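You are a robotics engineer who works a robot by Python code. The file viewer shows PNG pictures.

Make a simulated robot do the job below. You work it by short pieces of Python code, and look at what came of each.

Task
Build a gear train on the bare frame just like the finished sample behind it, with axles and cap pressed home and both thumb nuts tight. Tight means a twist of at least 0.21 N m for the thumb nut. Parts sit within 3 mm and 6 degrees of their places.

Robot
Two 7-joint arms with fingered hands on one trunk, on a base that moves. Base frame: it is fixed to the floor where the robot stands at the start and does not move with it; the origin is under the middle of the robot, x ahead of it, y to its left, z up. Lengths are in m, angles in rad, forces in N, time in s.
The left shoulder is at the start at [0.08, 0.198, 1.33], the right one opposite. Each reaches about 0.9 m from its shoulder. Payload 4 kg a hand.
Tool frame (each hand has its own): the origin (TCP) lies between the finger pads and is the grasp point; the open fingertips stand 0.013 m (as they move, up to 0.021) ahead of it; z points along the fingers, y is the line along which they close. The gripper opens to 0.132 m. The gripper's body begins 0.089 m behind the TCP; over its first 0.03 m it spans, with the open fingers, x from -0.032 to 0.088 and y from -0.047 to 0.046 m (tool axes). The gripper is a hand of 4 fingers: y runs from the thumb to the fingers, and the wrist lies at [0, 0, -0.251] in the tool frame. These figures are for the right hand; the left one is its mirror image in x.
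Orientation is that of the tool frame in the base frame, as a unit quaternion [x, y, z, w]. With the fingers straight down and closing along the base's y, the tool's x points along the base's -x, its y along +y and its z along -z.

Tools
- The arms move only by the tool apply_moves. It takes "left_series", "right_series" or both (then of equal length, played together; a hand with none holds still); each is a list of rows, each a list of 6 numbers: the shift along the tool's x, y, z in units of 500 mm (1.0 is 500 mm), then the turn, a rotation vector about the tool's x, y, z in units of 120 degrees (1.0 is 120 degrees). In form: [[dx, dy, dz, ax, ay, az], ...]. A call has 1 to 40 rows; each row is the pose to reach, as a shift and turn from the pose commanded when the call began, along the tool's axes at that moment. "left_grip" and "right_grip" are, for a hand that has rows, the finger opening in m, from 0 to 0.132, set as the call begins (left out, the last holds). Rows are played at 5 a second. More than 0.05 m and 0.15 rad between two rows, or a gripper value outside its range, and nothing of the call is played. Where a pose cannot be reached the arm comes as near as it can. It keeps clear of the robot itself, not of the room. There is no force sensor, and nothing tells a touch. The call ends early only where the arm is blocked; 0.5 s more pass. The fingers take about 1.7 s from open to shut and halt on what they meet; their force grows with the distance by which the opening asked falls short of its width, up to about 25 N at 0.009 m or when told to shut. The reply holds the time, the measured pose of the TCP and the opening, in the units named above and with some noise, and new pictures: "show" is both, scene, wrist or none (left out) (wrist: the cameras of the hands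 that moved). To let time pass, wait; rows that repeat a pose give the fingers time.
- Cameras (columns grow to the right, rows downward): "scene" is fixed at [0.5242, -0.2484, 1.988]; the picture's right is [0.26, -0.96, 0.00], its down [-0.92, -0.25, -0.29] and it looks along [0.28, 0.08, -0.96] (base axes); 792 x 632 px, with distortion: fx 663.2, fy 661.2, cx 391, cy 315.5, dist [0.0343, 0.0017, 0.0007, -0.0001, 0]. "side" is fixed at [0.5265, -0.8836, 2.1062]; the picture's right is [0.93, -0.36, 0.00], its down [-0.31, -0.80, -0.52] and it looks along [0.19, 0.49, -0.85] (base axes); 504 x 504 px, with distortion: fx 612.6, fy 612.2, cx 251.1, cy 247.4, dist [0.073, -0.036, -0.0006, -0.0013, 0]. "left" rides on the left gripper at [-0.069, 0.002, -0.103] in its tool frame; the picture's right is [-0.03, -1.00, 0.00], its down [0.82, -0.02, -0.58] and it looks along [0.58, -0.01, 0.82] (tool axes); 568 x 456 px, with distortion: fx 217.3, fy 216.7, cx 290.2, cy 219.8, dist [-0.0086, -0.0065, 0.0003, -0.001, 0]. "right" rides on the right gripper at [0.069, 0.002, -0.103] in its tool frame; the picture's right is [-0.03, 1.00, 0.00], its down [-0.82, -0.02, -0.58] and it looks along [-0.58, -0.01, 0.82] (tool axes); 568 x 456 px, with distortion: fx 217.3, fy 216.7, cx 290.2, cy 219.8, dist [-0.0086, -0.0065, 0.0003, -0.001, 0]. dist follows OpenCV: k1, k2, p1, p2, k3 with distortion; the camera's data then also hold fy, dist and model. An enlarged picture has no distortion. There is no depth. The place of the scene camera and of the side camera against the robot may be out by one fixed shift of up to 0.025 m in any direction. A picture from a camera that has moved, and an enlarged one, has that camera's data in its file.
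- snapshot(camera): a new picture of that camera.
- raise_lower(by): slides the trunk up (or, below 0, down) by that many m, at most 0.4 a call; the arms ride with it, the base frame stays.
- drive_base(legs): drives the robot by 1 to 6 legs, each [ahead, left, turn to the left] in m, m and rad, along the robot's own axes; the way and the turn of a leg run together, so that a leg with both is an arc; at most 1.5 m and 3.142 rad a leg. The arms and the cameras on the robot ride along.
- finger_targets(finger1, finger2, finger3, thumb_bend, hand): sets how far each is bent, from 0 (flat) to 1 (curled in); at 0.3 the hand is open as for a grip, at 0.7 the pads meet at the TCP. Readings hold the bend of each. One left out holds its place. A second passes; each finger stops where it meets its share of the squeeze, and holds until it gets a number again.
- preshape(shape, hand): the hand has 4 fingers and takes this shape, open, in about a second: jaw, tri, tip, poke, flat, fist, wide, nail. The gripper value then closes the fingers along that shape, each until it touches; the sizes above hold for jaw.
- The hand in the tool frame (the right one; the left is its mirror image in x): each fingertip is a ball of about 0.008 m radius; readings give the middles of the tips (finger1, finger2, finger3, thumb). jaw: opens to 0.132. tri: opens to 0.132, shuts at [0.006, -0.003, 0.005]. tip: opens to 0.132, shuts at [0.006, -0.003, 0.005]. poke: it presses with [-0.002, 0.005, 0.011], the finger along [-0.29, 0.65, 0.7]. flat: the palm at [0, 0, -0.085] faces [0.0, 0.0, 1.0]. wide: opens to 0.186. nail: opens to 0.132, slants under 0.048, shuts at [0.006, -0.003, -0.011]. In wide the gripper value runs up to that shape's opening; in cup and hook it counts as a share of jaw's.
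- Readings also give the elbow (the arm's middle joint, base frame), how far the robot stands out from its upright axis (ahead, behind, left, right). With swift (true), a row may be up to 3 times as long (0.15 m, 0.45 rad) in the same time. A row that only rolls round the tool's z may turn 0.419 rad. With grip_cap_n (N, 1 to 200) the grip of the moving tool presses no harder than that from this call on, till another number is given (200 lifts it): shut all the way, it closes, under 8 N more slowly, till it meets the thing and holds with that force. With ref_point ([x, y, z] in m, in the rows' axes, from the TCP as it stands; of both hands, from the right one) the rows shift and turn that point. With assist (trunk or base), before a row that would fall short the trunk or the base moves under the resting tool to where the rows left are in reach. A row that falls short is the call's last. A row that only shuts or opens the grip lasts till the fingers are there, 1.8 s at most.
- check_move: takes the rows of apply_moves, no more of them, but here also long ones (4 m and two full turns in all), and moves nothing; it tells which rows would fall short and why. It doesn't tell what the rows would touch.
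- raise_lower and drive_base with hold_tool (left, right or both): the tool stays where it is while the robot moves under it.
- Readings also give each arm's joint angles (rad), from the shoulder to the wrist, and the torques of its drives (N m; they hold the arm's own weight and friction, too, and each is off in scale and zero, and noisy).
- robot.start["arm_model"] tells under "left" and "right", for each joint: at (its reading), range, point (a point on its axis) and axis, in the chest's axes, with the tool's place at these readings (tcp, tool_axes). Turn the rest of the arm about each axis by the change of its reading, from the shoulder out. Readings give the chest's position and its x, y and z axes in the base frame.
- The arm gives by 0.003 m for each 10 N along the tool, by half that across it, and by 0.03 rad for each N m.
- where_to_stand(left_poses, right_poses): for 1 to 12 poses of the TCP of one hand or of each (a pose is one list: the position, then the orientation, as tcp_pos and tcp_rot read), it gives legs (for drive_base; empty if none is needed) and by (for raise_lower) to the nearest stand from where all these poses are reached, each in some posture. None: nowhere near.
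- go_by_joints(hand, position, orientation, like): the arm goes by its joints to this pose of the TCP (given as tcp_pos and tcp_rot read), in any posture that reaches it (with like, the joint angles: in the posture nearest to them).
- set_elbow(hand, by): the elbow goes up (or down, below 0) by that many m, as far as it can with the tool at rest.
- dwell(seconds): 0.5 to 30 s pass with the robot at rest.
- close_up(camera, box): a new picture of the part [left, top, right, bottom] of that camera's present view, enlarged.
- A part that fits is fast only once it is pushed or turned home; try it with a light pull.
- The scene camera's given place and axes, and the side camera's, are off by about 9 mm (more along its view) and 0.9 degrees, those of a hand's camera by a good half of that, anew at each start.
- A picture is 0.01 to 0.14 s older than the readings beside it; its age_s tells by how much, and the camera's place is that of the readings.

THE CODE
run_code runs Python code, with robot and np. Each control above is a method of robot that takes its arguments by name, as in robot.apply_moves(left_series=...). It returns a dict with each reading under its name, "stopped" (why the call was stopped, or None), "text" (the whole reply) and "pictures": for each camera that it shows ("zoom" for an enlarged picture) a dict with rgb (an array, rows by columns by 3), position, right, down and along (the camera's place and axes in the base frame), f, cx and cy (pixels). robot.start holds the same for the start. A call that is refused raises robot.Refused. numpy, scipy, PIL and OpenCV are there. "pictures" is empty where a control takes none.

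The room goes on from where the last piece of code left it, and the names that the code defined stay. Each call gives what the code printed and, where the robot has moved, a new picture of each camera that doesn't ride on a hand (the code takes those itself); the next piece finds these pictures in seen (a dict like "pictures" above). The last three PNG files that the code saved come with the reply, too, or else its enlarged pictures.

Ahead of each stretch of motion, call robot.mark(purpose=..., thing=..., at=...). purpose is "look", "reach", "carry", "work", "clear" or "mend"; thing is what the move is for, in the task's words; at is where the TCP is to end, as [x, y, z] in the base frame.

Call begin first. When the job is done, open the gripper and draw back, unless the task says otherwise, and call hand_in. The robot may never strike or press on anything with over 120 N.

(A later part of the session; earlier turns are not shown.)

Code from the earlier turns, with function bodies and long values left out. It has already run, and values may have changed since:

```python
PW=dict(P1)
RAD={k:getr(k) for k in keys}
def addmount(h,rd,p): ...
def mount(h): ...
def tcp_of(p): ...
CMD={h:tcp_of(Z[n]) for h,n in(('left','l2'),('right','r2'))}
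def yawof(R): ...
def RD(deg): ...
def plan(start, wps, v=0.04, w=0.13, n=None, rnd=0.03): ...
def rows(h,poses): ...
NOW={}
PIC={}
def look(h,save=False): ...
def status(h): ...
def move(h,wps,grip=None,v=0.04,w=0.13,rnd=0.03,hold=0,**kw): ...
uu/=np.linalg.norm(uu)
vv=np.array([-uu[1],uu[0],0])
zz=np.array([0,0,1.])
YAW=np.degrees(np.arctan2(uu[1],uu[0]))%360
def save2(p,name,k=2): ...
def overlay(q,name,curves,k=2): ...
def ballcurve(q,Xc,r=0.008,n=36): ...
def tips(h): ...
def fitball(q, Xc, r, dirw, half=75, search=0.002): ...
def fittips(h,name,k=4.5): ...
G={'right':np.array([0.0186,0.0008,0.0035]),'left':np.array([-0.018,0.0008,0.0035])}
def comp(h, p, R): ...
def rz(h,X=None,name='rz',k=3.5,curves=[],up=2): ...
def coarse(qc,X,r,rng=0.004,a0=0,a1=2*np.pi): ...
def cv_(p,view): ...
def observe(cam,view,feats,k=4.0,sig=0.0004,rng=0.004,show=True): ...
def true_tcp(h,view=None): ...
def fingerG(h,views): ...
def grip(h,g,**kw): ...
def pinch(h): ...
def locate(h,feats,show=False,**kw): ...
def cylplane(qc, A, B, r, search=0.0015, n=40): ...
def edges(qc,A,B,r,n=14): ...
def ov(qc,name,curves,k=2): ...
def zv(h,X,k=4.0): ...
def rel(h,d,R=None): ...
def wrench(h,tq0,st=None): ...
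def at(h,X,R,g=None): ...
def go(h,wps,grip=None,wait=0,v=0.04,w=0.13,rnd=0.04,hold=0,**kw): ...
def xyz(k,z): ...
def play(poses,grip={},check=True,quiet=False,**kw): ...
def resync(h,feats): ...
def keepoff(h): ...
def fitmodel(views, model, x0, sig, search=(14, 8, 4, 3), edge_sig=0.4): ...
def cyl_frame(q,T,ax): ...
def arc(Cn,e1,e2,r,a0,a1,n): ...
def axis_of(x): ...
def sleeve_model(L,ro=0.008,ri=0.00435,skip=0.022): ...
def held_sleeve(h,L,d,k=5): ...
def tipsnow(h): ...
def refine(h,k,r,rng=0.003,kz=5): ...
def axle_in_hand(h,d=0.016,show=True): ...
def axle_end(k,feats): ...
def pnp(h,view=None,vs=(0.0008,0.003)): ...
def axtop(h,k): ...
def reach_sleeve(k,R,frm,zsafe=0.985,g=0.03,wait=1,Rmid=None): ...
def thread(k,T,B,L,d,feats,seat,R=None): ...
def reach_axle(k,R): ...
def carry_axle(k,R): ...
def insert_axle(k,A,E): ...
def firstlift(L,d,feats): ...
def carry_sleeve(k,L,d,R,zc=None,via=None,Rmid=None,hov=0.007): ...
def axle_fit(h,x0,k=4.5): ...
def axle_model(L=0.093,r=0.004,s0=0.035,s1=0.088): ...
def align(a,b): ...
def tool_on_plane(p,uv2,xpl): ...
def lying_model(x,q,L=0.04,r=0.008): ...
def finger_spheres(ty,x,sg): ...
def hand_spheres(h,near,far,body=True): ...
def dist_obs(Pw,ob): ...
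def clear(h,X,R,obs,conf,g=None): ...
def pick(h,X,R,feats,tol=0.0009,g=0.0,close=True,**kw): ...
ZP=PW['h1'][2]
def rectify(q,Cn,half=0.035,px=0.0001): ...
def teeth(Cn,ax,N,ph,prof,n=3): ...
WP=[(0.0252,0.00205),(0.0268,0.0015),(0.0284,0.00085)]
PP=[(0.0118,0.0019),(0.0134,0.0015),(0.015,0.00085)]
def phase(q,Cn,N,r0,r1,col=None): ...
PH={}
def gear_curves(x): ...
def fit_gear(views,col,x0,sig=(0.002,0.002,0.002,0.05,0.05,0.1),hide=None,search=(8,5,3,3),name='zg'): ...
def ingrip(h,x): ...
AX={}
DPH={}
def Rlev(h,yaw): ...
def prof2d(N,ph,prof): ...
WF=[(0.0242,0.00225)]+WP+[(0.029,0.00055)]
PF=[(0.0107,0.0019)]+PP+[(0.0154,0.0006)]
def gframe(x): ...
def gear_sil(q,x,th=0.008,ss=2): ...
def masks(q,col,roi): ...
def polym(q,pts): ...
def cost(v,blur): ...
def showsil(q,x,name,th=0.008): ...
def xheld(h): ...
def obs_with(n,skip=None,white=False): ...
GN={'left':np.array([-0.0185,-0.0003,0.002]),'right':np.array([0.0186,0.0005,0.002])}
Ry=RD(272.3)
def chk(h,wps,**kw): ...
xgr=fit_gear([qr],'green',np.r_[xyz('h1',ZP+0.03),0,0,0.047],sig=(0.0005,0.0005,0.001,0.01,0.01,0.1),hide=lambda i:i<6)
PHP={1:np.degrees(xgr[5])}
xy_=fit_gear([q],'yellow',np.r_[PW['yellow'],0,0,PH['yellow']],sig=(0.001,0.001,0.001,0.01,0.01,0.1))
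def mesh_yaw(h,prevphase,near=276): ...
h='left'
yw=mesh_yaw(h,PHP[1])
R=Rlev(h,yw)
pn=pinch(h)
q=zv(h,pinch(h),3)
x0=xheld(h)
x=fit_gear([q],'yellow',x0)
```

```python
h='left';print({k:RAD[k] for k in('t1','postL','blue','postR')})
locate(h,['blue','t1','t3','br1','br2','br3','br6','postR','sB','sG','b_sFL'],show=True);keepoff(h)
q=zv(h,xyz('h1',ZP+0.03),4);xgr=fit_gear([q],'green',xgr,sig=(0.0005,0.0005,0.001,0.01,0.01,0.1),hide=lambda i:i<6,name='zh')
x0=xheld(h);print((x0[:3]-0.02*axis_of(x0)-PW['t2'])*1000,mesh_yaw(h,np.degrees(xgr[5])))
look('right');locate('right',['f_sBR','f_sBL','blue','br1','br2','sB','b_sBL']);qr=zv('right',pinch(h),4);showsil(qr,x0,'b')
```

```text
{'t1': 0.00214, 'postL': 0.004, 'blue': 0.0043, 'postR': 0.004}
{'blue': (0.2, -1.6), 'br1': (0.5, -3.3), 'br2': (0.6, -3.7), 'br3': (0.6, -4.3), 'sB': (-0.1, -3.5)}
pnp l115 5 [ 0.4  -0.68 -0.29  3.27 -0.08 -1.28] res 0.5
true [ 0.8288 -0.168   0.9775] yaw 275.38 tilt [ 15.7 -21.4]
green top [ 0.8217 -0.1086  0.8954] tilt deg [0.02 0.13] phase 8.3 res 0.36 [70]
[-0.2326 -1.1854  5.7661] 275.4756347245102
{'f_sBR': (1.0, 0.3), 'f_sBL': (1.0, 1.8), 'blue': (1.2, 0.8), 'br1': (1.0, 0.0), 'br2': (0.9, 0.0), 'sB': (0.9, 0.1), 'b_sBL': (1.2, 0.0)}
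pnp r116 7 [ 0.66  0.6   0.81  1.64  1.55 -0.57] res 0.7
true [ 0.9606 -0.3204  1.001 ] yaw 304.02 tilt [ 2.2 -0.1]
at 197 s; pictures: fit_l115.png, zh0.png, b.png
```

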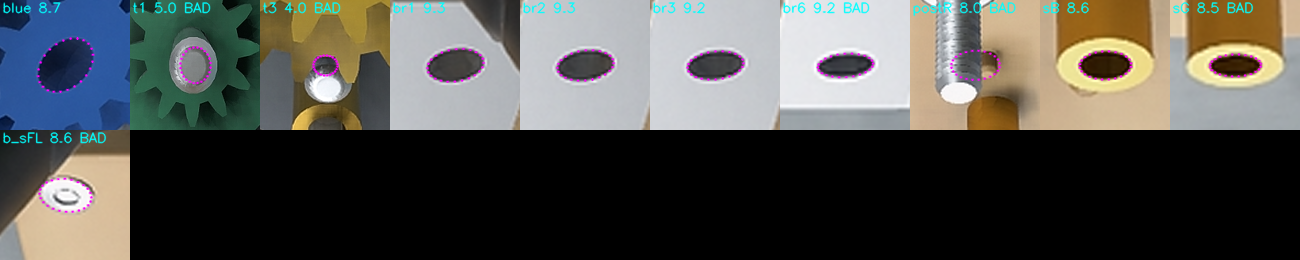

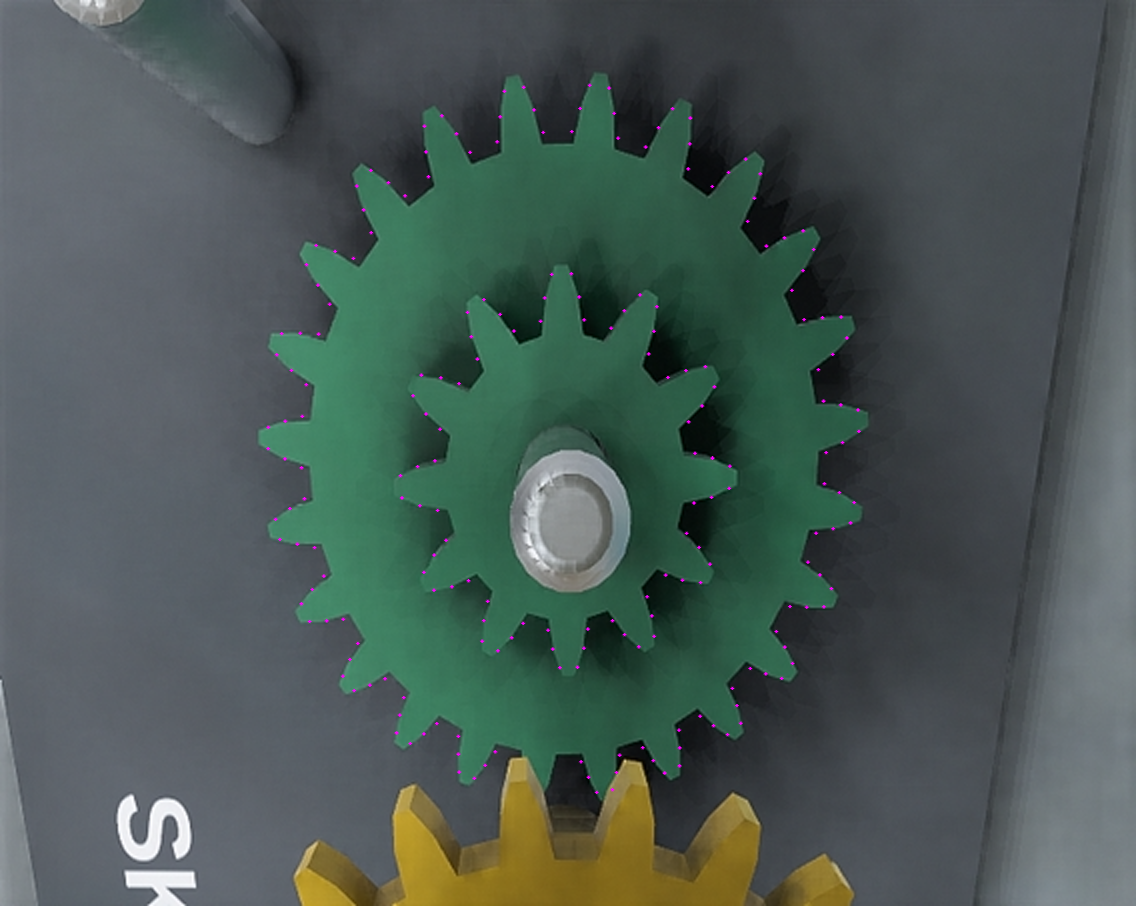

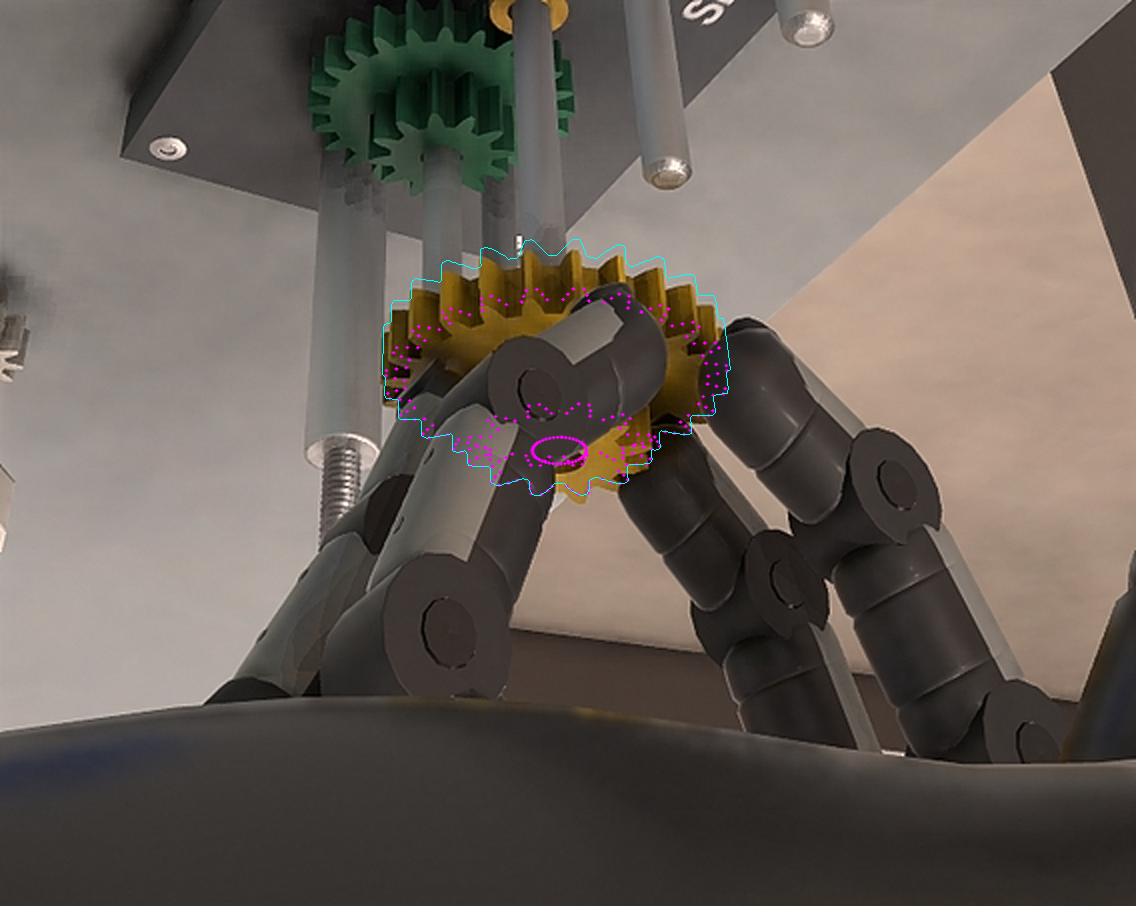

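```python
h='left';camz=PIC[h]['position'][2]
s=(camz-(ZP+0.0298-0.008))/(camz-(0.8954-0.008));print(s)
WP=[(r*s,w*s) for r,w in WP];PP=[(r*s,w*s) for r,w in PP];WF=[(r*s,w*s) for r,w in WF];PF=[(r*s,w*s) for r,w in PF]
q=zv(h,PW['blue'],5);fit_gear([q],'blue',np.r_[PW['blue'],0,0,PH['blue']],sig=(0.001,0.001,0.003,0.002,0.002,0.1),name='zh')
q=zv(h,pinch(h),3);x=fit_gear([q],'yellow',xheld(h));ingrip(h,x)
x0=xheld(h);print((x0[:3]-0.02*axis_of(x0)-PW['t2'])*1000);showsil(qr,x0,'b')
```

```text
0.9860872105119762
blue top [ 0.9418 -0.143   0.8711] tilt deg [ 0.04 -0.05] phase -14.1 res 0.25 [78]
yellow top [ 0.8259 -0.1499  0.9749] tilt deg [0.44 0.1 ] phase -9.8 res 0.28 [64]
in tool [-18.36   1.15   2.09] axis [ 1.25 -1.23] dph 14.8
[-0.2971 -0.8691  6.5511]
at 197 s; pictures: zh0.png, zg0.png, b.png
```

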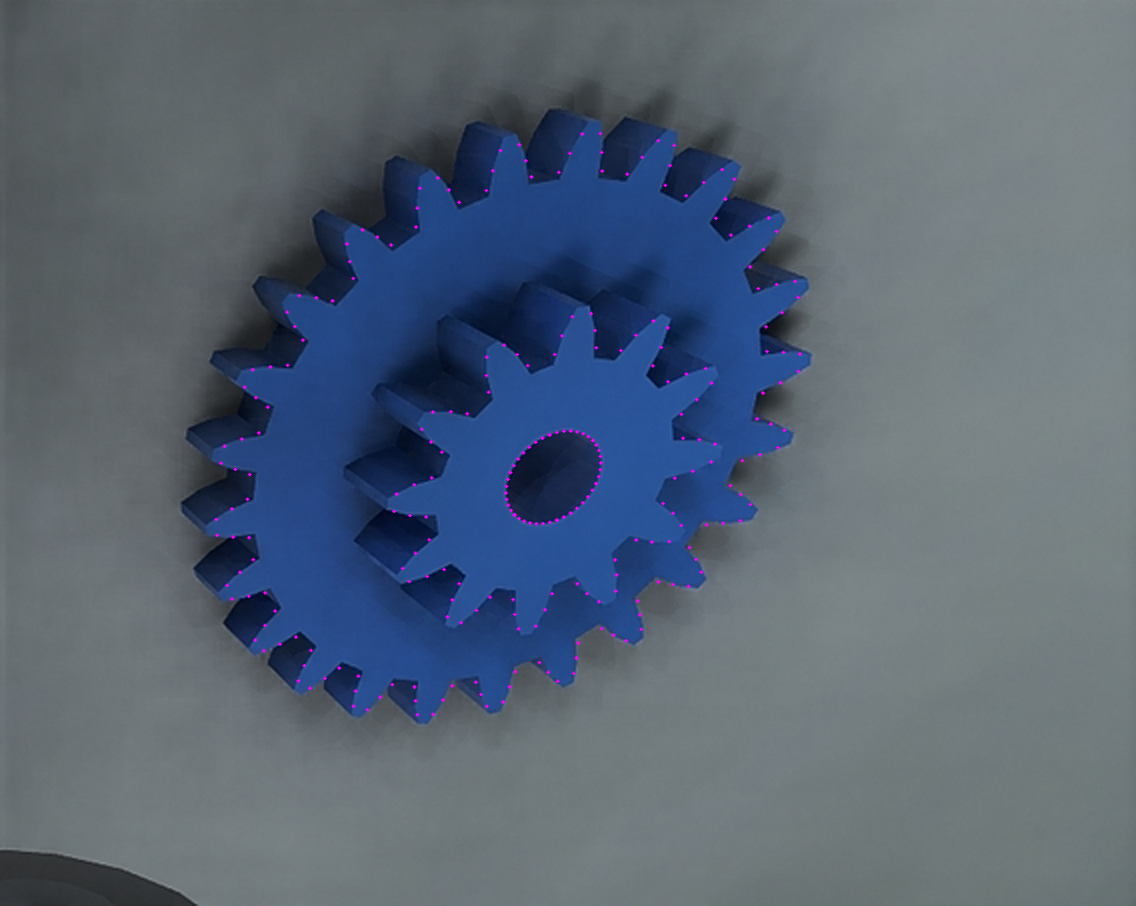

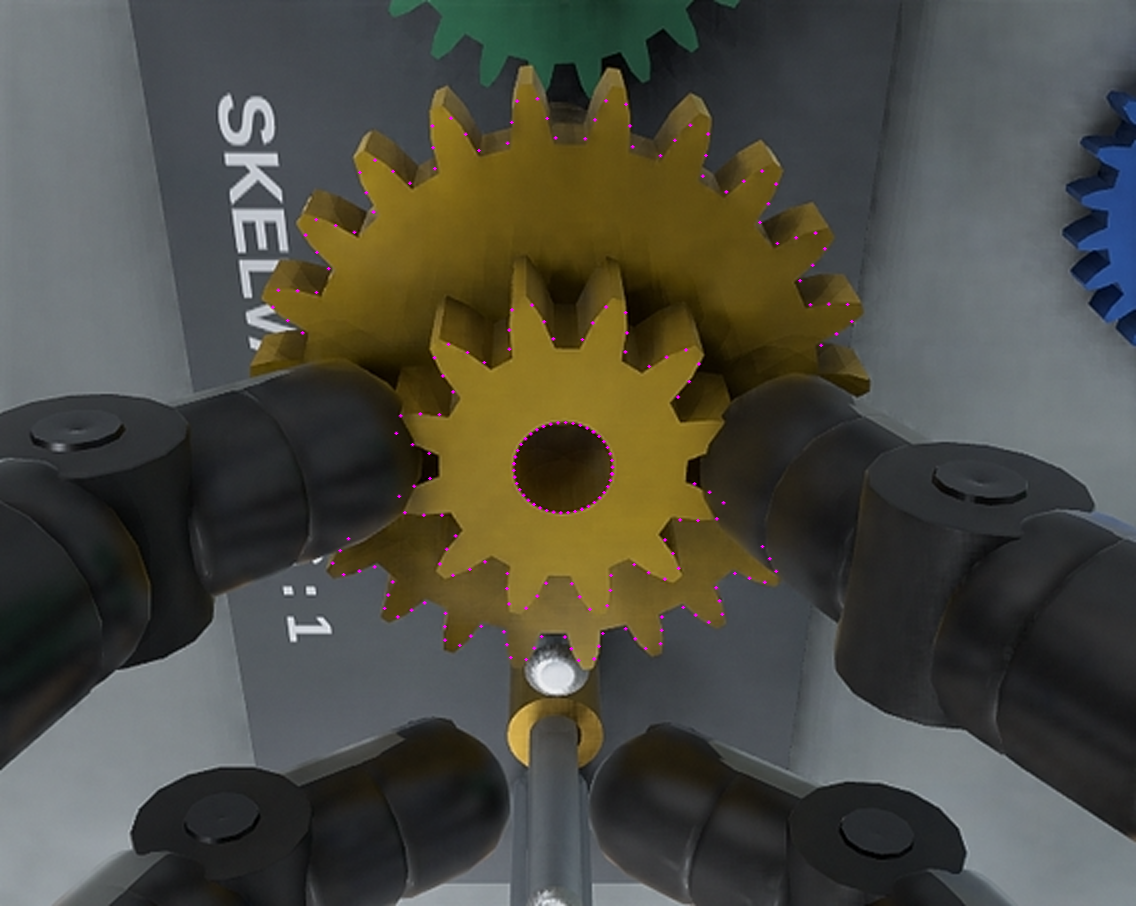

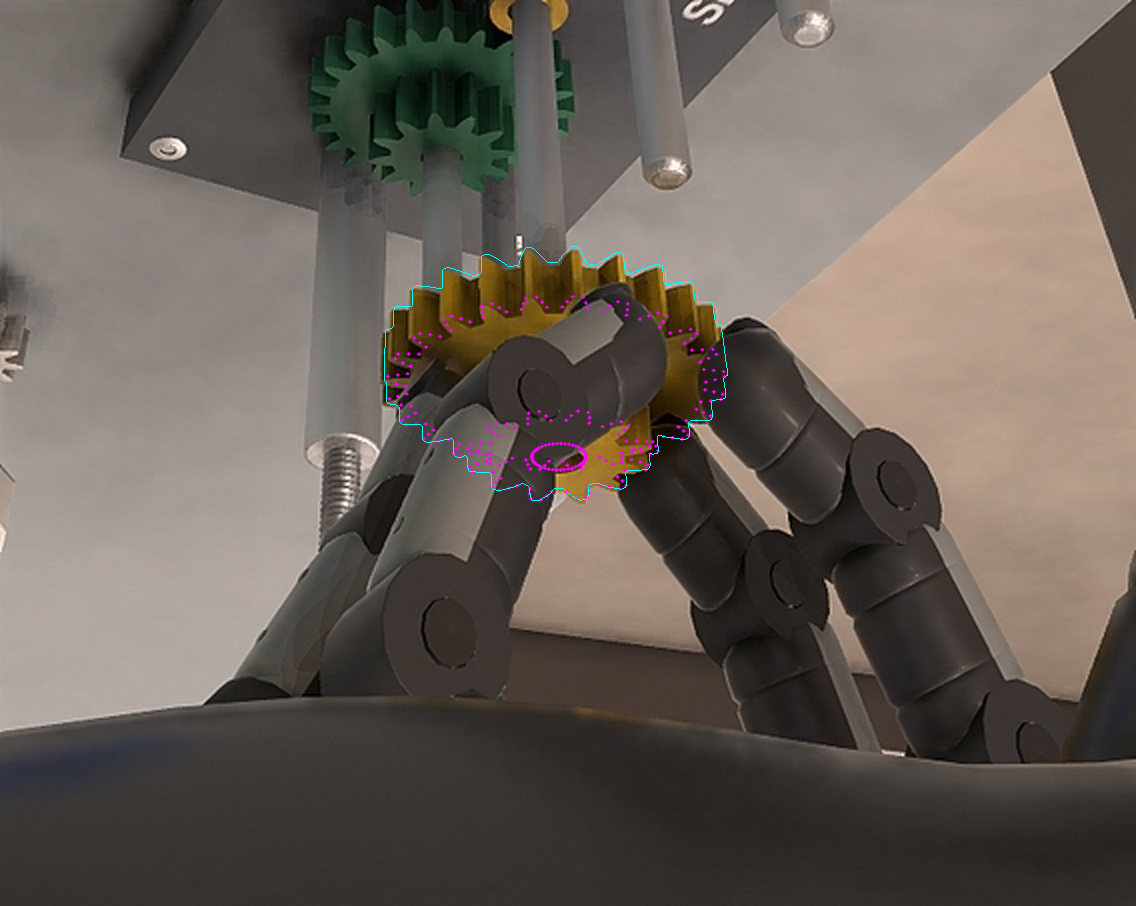

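```python
def thread_gear(h,k,ztop,gain=0.8):
    x0=xheld(h);B=x0[:3]-0.02*axis_of(x0);e=(PW[k]-B)*[gain,gain,0];g=B[2]-PW[k][2]
    ps=[rel(h,e-(g-0.004)*zz),rel(h,e-(g-0.001)*zz),rel(h,e-(g+0.003)*zz),rel(h,e-(g+0.009)*zz),rel(h,e-(g+0.016)*zz)]
    ps+=plan(ps[-1],[rel(h,e-(x0[2]-ztop)*zz)],v=0.012);play({h:ps});tipsnow(h)
h='left';thread_gear(h,'t2',ZP+0.053)
locate(h,['blue','br1','br2','br3','sB']);keepoff(h)
q=zv(h,pinch(h),3);x=fit_gear([q],'yellow',xheld(h),hide=lambda i:i<6);ingrip(h,x);print((x[:3]-PW['h2'])*1000)
q=zv(h,xyz('h1',ZP+0.03)+0.012*uu,3);xgr=fit_gear([q],'green',np.r_[xyz('h1',ZP+0.0298),0,0,xgr[5]],sig=(0.0005,0.0005,0.001,0.01,0.01,0.1),hide=lambda i:i<6,name='zh');print(mesh_yaw(h,np.degrees(xgr[5])),yawof(NOW[h][1]))
```

```text
left l117 tcp [ 0.8298 -0.1678  0.9255] yaw 275.50 err mm [-3.1 -2.4  2.4] mrad [ 0.1 -0.1  1.1] grip 0.0229 q [-0.761, -0.365, 0.628, 1.611, 2.279, 2.342, -0.014] tq [-0.13, 5.43, 8.74, 5.42, -0.41, -0.54, 0.04]
199.1 0.0229 [0.62, 0.69, 0.69, 0.63] [[-17.7, 21.2, 5.1], [18.2, 12.0, 2.3], [17.4, -11.7, 2.4], [-18.1, -19.0, 5.0]]
{'blue': (0.0, -0.8), 'br1': (0.8, -4.0), 'br2': (1.0, -4.8), 'br3': (1.2, -5.6), 'sB': (-0.2, -4.7)}
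pnp l117 5 [ 0.85 -0.39  0.59  3.31 -0.46 -0.36] res 0.7
true [ 0.8305 -0.1675  0.9245] yaw 275.51 tilt [ 12.6 -19.7]
yellow top [ 0.8263 -0.1491  0.9229] tilt deg [ 0.13 -0.46] phase -9.8 res 0.44 [52]
in tool [-18.72   2.51   1.25] axis [ 1.66 -0.69] dph 14.7
[ 0.1689 -0.075  54.5926]
green top [ 0.8214 -0.1085  0.8981] tilt deg [-0.1  0.3] phase 8.4 res 0.42 [48]
275.51819219709296 275.50599104300943
at 199 s; pictures: scene, side, zg0.png, zh0.png
```

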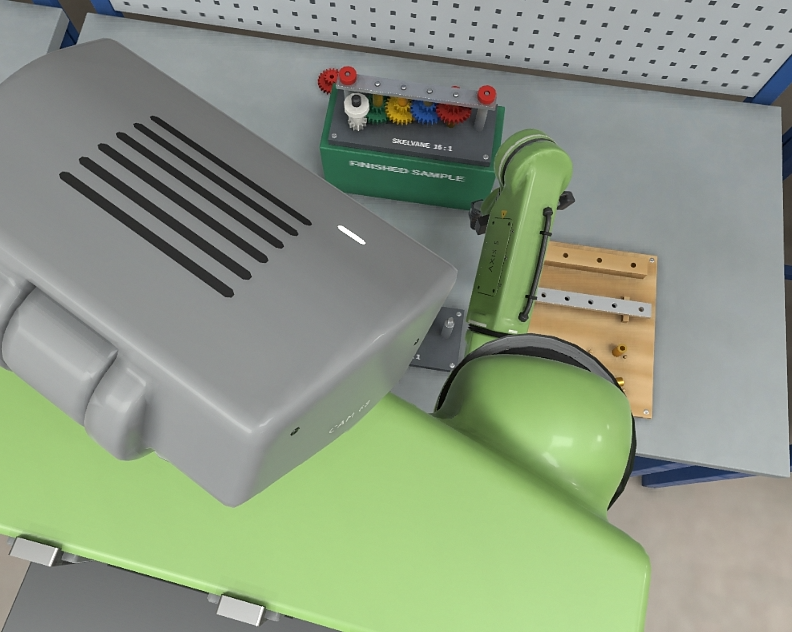

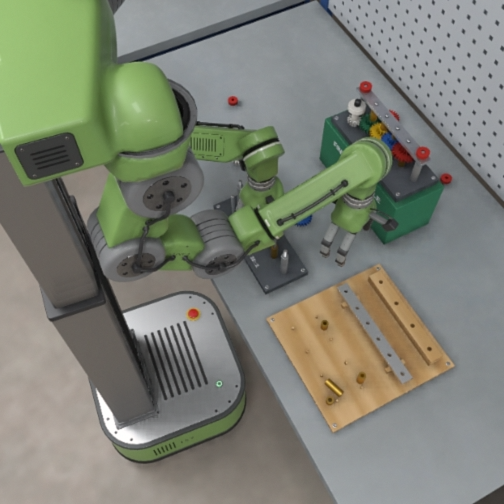

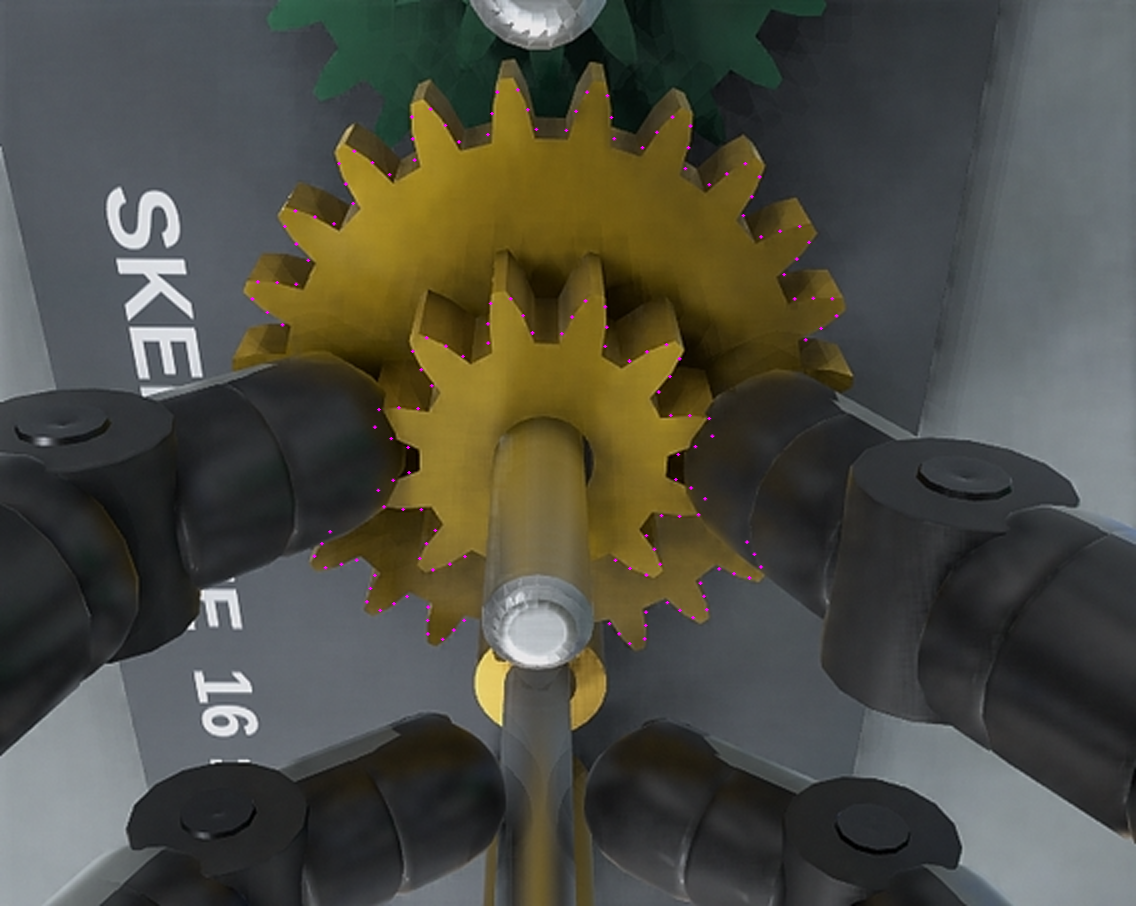

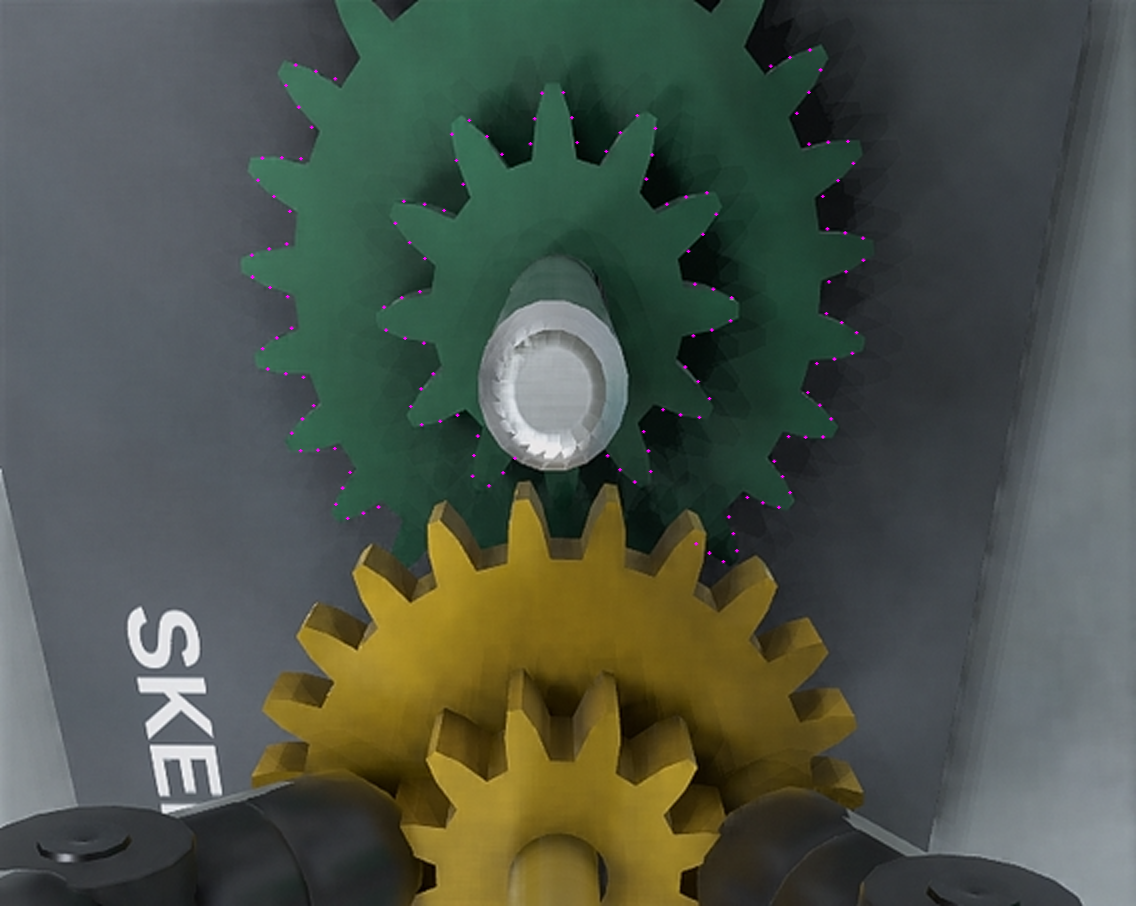

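```python
h='left';R=NOW[h][1];dz=pinch(h)[2]-(ZP+0.041)
e=R@np.array([-0.0003,0.001,0])*[1,1,0]
play({h:[rel(h,e-0.004*zz),rel(h,e-0.007*zz),rel(h,e-0.010*zz),rel(h,e-dz*zz)]});tipsnow(h)
locate(h,['blue','br1','br2','br3','sB']);keepoff(h)
q=zv(h,pinch(h),3);x=fit_gear([q],'yellow',xheld(h),hide=lambda i:i<6);ingrip(h,x);print((x[:3]-PW['h2'])*1000)
look('right');locate('right',['f_sBR','f_sBL','blue','br1','br2','sB','b_sBL']);qr=zv('right',pinch(h),5);showsil(qr,x,'b')
```

```text
left l118 tcp [ 0.8289 -0.1667  0.9101] yaw 275.43 err mm [-2.9 -1.5  0.6] mrad [ 0.6  0.3 -0.2] grip 0.0229 q [-0.763, -0.354, 0.579, 1.609, 2.323, 2.274, 0.033] tq [-0.74, 4.01, 7.8, 4.83, -0.25, 0.0, 0.01]
200.2 0.0229 [0.62, 0.69, 0.69, 0.63] [[-17.7, 21.2, 5.1], [18.2, 12.0, 2.3], [17.4, -11.7, 2.4], [-18.1, -19.0, 5.0]]
{'blue': (-0.1, -0.2), 'br1': (0.4, -2.8), 'br3': (0.8, -3.5), 'sB': (-0.1, -3.4)}
pnp l118 4 [ 0.73 -0.29  0.85  1.42  0.22  0.82] res 1.2
true [ 0.8297 -0.1668  0.9091] yaw 275.40 tilt [ 13.6 -20.9]
yellow top [ 0.826  -0.1486  0.9074] tilt deg [-0.24  0.4 ] phase -10.0 res 0.44 [46]
in tool [-18.44   2.03   1.33] axis [ 0.85 -0.46] dph 14.6
[-0.1329  0.4041 39.0799]
{'f_sBR': (1.1, 0.2), 'f_sBL': (1.0, 1.7), 'blue': (1.3, 0.6), 'br1': (1.0, -0.0), 'br2': (1.0, -0.1), 'sB': (0.9, -0.0), 'b_sBL': (1.2, -0.1)}
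pnp r119 7 [ 0.68  0.77  0.82  1.83  1.44 -0.73] res 0.6
true [ 0.9605 -0.3205  1.0011] yaw 304.03 tilt [ 2.5 -0.1]
at 200 s; pictures: scene, side, zg0.png, b.png
```

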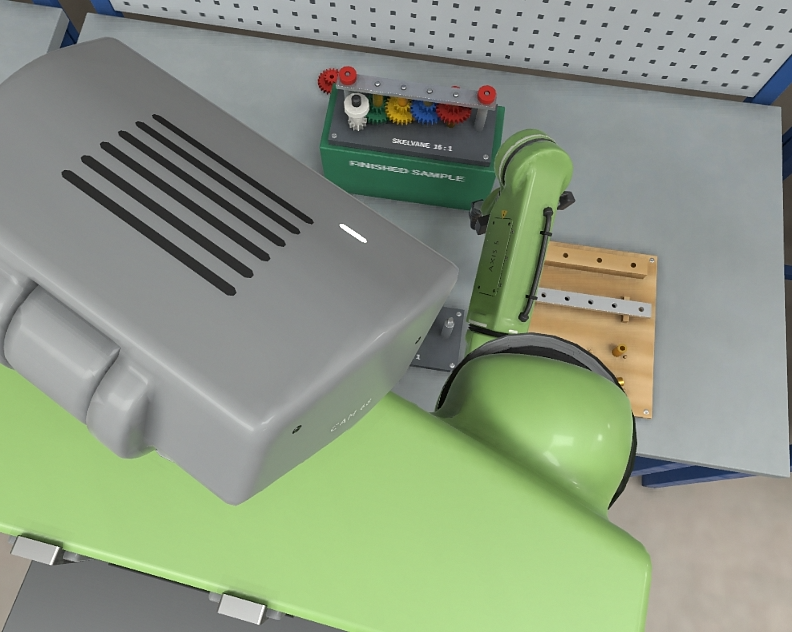

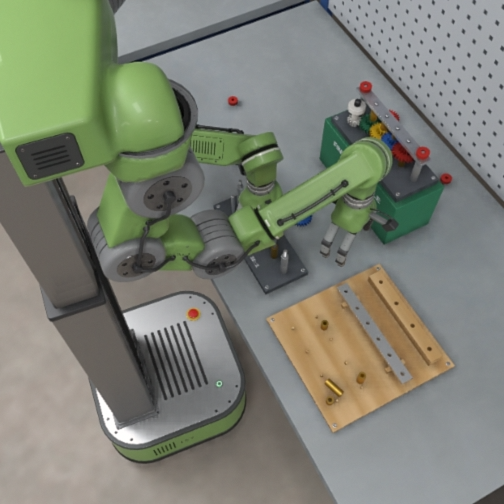

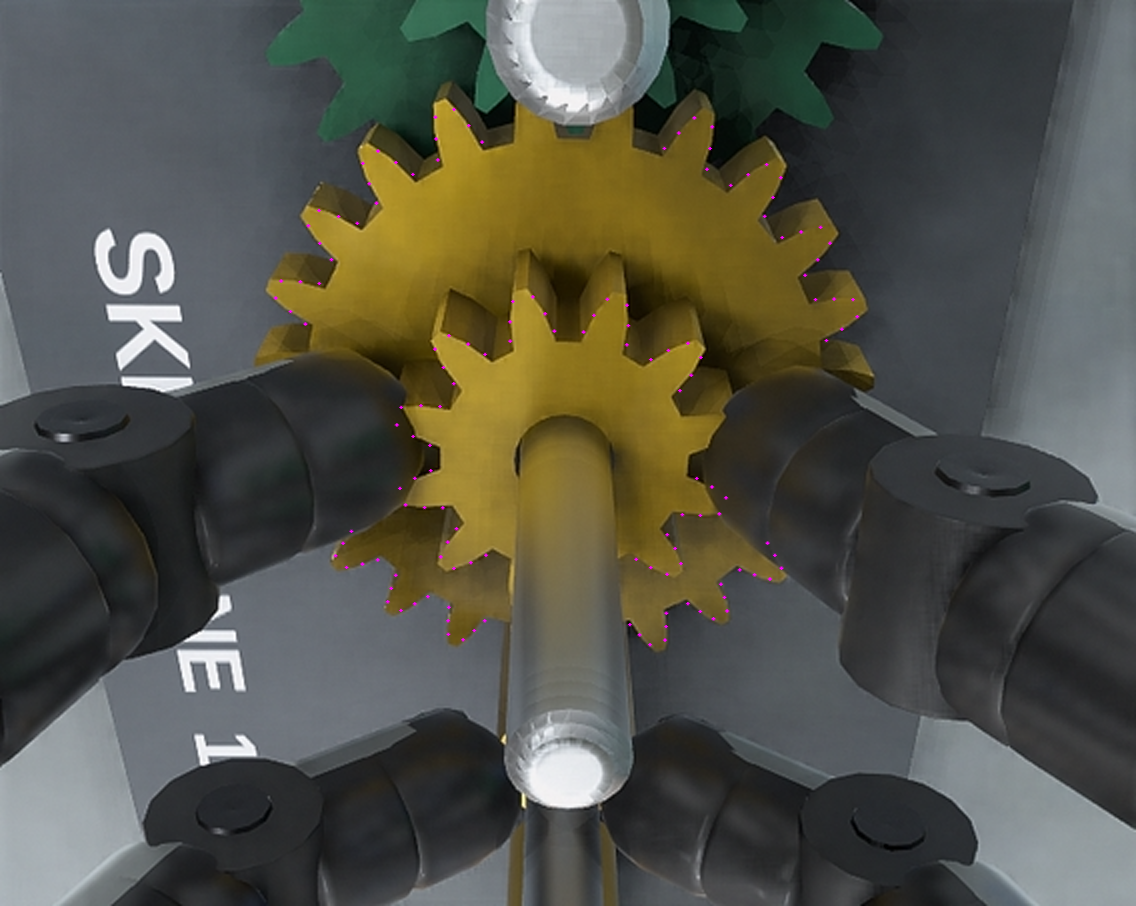

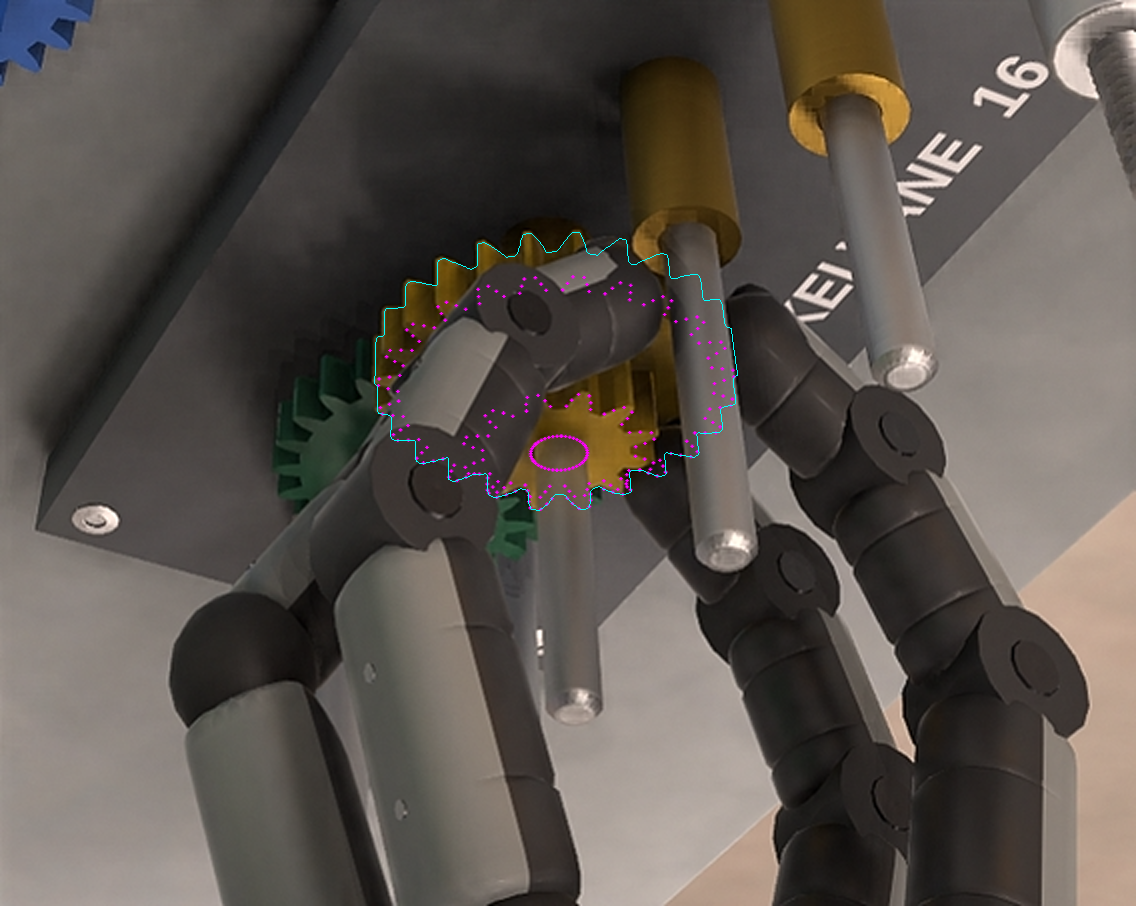

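```python
h='left';pn=pinch(h);GN[h]=np.array([-0.0180,0.0007,0.0015])
robot.mark(purpose='clear',thing='yellow gear',at=list(CMD[h][0]+0.07*zz))
grip(h,0.042);G[h]=GN[h].copy();keepoff(h)
robot.mark(purpose='reach',thing='blue gear',at=list(at(h,PW['blue'],RD(277))[0]))
go(h,[at(h,xyz(pn,0.975),CMD[h][1]),at(h,xyz(pn+0.05*vv,0.975),RD(277)),at(h,xyz('blue',0.93),RD(277)),at(h,PW['blue']+0.022*zz,RD(277))],rnd=0.03,v=0.035)
save2(PIC[h],'L',2)
locate(h,['blue','br1','br2','br3','b_sBL']);keepoff(h)
look('right');locate('right',['f_sBR','f_sBL','br1','br2','sB','b_sBL']);qr=zv('right',xyz('h2',ZP+0.04),6)
xye=fit_gear([qr],'yellow',np.r_[xyz('h2',ZP+0.0398),0,0,x[5]],sig=(0.0005,0.0005,0.001,0.01,0.01,0.1),hide=lambda i:i<6)
```

```text
left l120 tcp [ 0.8287 -0.1663  0.9101] yaw 275.41 err mm [-3.1 -1.   0.6] mrad [-0.  -0.2 -0.5] grip 0.0417 q [-0.763, -0.356, 0.581, 1.611, 2.325, 2.272, 0.033] tq [-0.95, 4.55, 8.38, 4.86, 0.0, -0.09, 0.05]
left l121 tcp [ 0.9457 -0.1605  0.8944] yaw 276.94 err mm [-2.  -0.8  0.3] mrad [ 3.1 -1.9 -1.1] grip 0.0425 q [-0.564, -0.012, 0.485, 1.272, 2.379, 2.169, -0.075] tq [-0.81, 8.12, 10.02, 5.52, 0.11, -0.09, 0.05]
{'blue': (-0.6, 0.1), 'br1': (-0.7, -1.9), 'br2': (-0.7, -2.3), 'br3': (-0.7, -2.7), 'b_sBL': (-0.2, -0.9)}
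pnp l121 5 [ 0.29 -0.02  0.88  0.38  2.03  0.48] res 0.9
true [ 0.9463 -0.1609  0.8936] yaw 276.98 tilt [3.8 3.8]
{'f_sBR': (1.0, 0.3), 'br1': (1.0, 0.0), 'br2': (1.0, -0.0), 'sB': (0.9, 0.0), 'b_sBL': (1.2, -0.0)}
pnp r122 5 [ 0.76  0.36  0.63  0.24  1.15 -0.5 ] res 0.5
true [ 0.9603 -0.3205  1.0013] yaw 304.01 tilt [2.2 1.2]
yellow top [ 0.8265 -0.149   0.9076] tilt deg [ 0.03 -0.27] phase -10.2 res 0.26 [48]
at 204 s; pictures: scene, side, L.png, zg0.png
```

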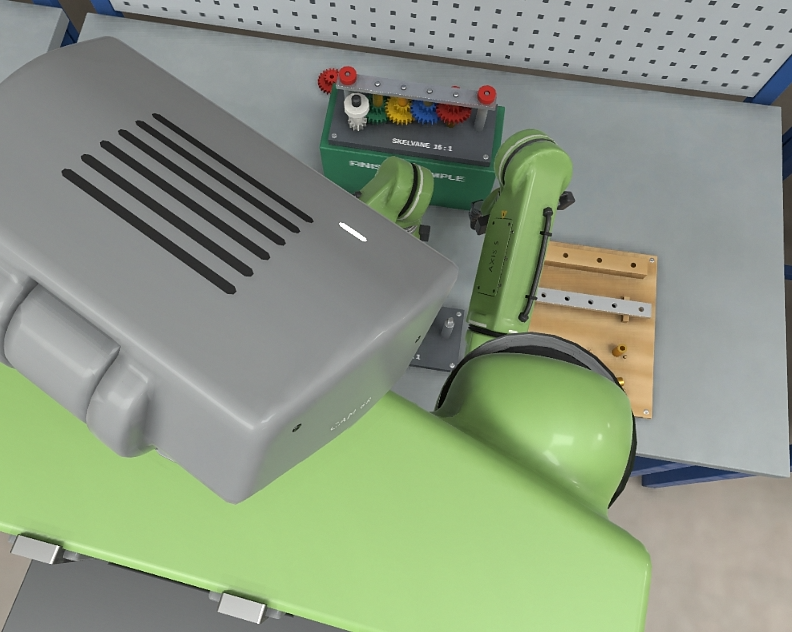

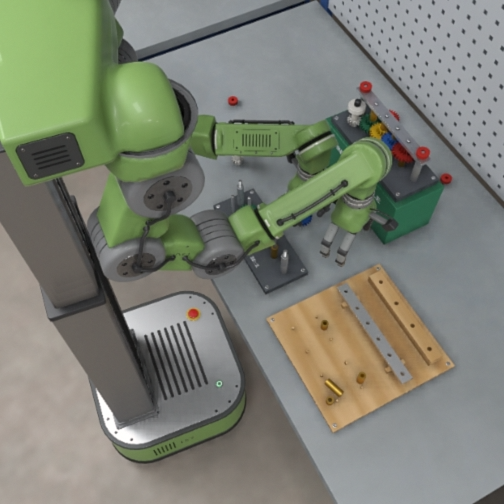

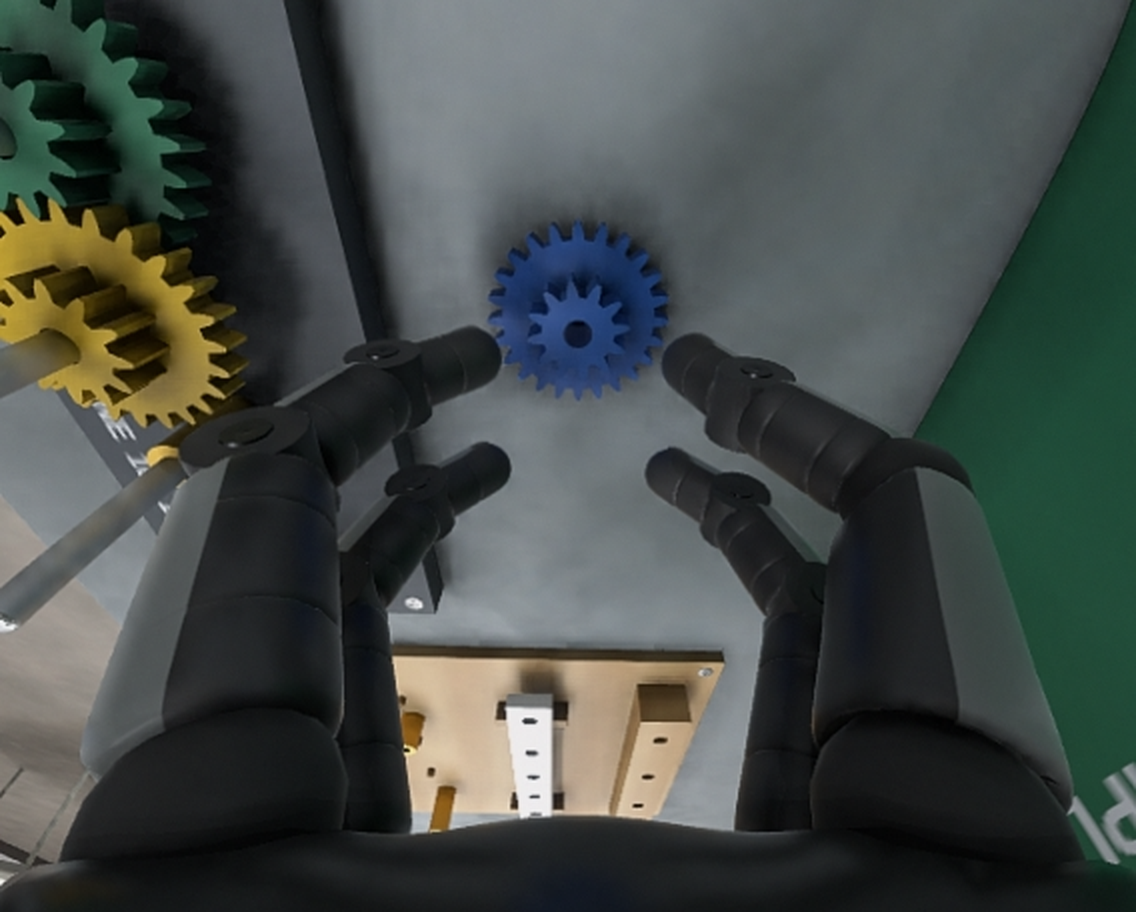

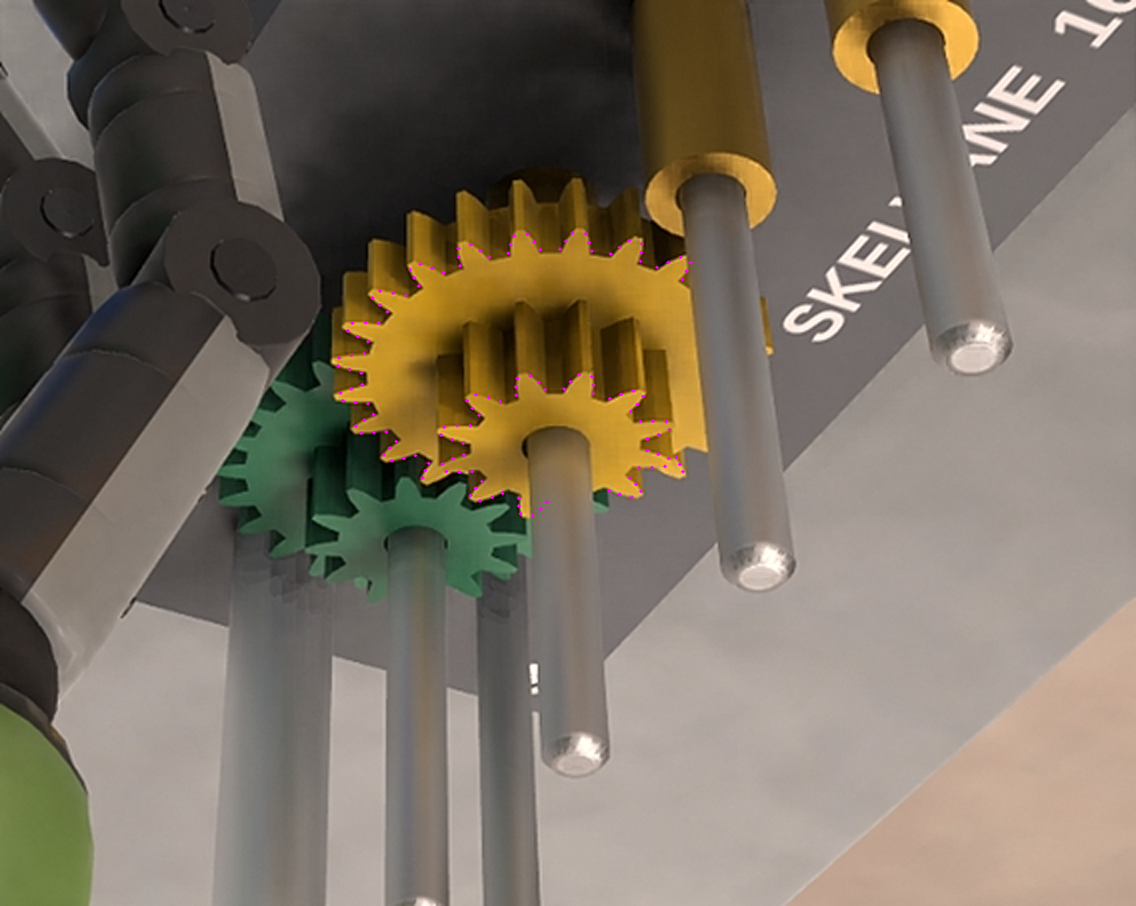

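```python
h='left';PHP[2]=np.degrees(xye[5])
def down_gear(h,col,R,feats,dz=-0.0003):
    X=PW[col]+dz*zz;go(h,[at(h,X+0.011*zz,R),at(h,X,R)],v=0.012,rnd=0.01)
    locate(h,feats);keepoff(h)
    q=zv(h,PW[col],3);x=fit_gear([q],col,np.r_[PW[col],0,0,PH[col]],sig=(0.001,0.001,0.001,0.01,0.01,0.1));o=NOW[h][1].T@(x[:3]-NOW[h][0]);print('in tool',o*1000,'want',G[h]*1000);return x,o
x,o=down_gear(h,'blue',RD(277),['blue','br1','br2','br3','b_sBL'])
```

```text
left l123 tcp [ 0.9441 -0.1611  0.8719] yaw 276.88 err mm [-2.  -1.4 -0.9] mrad [ 2.3 -1.1 -2.1] grip 0.0425 q [-0.565, 0.002, 0.433, 1.255, 2.431, 2.08, -0.021] tq [-0.88, 8.18, 9.79, 5.41, 0.06, -0.11, 0.07]
{'blue': (-0.2, -0.3), 'br1': (-0.8, -0.1), 'br2': (-0.9, -0.1), 'br3': (-1.1, 0.0), 'b_sBL': (-1.3, 0.5)}
pnp l123 5 [-0.31 -0.18 -0.29 -0.2   4.63 -0.14] res 0.4
true [ 0.9443 -0.1608  0.8721] yaw 277.04 tilt [4.8 2.7]
blue top [ 0.9418 -0.1432  0.8709] tilt deg [-0.06 -0.42] phase -14.2 res 0.25 [70]
in tool [-17.7798   0.3296   1.2142] want [-18.    0.7   1.5]
at 205 s; pictures: scene, side, zg0.png
```

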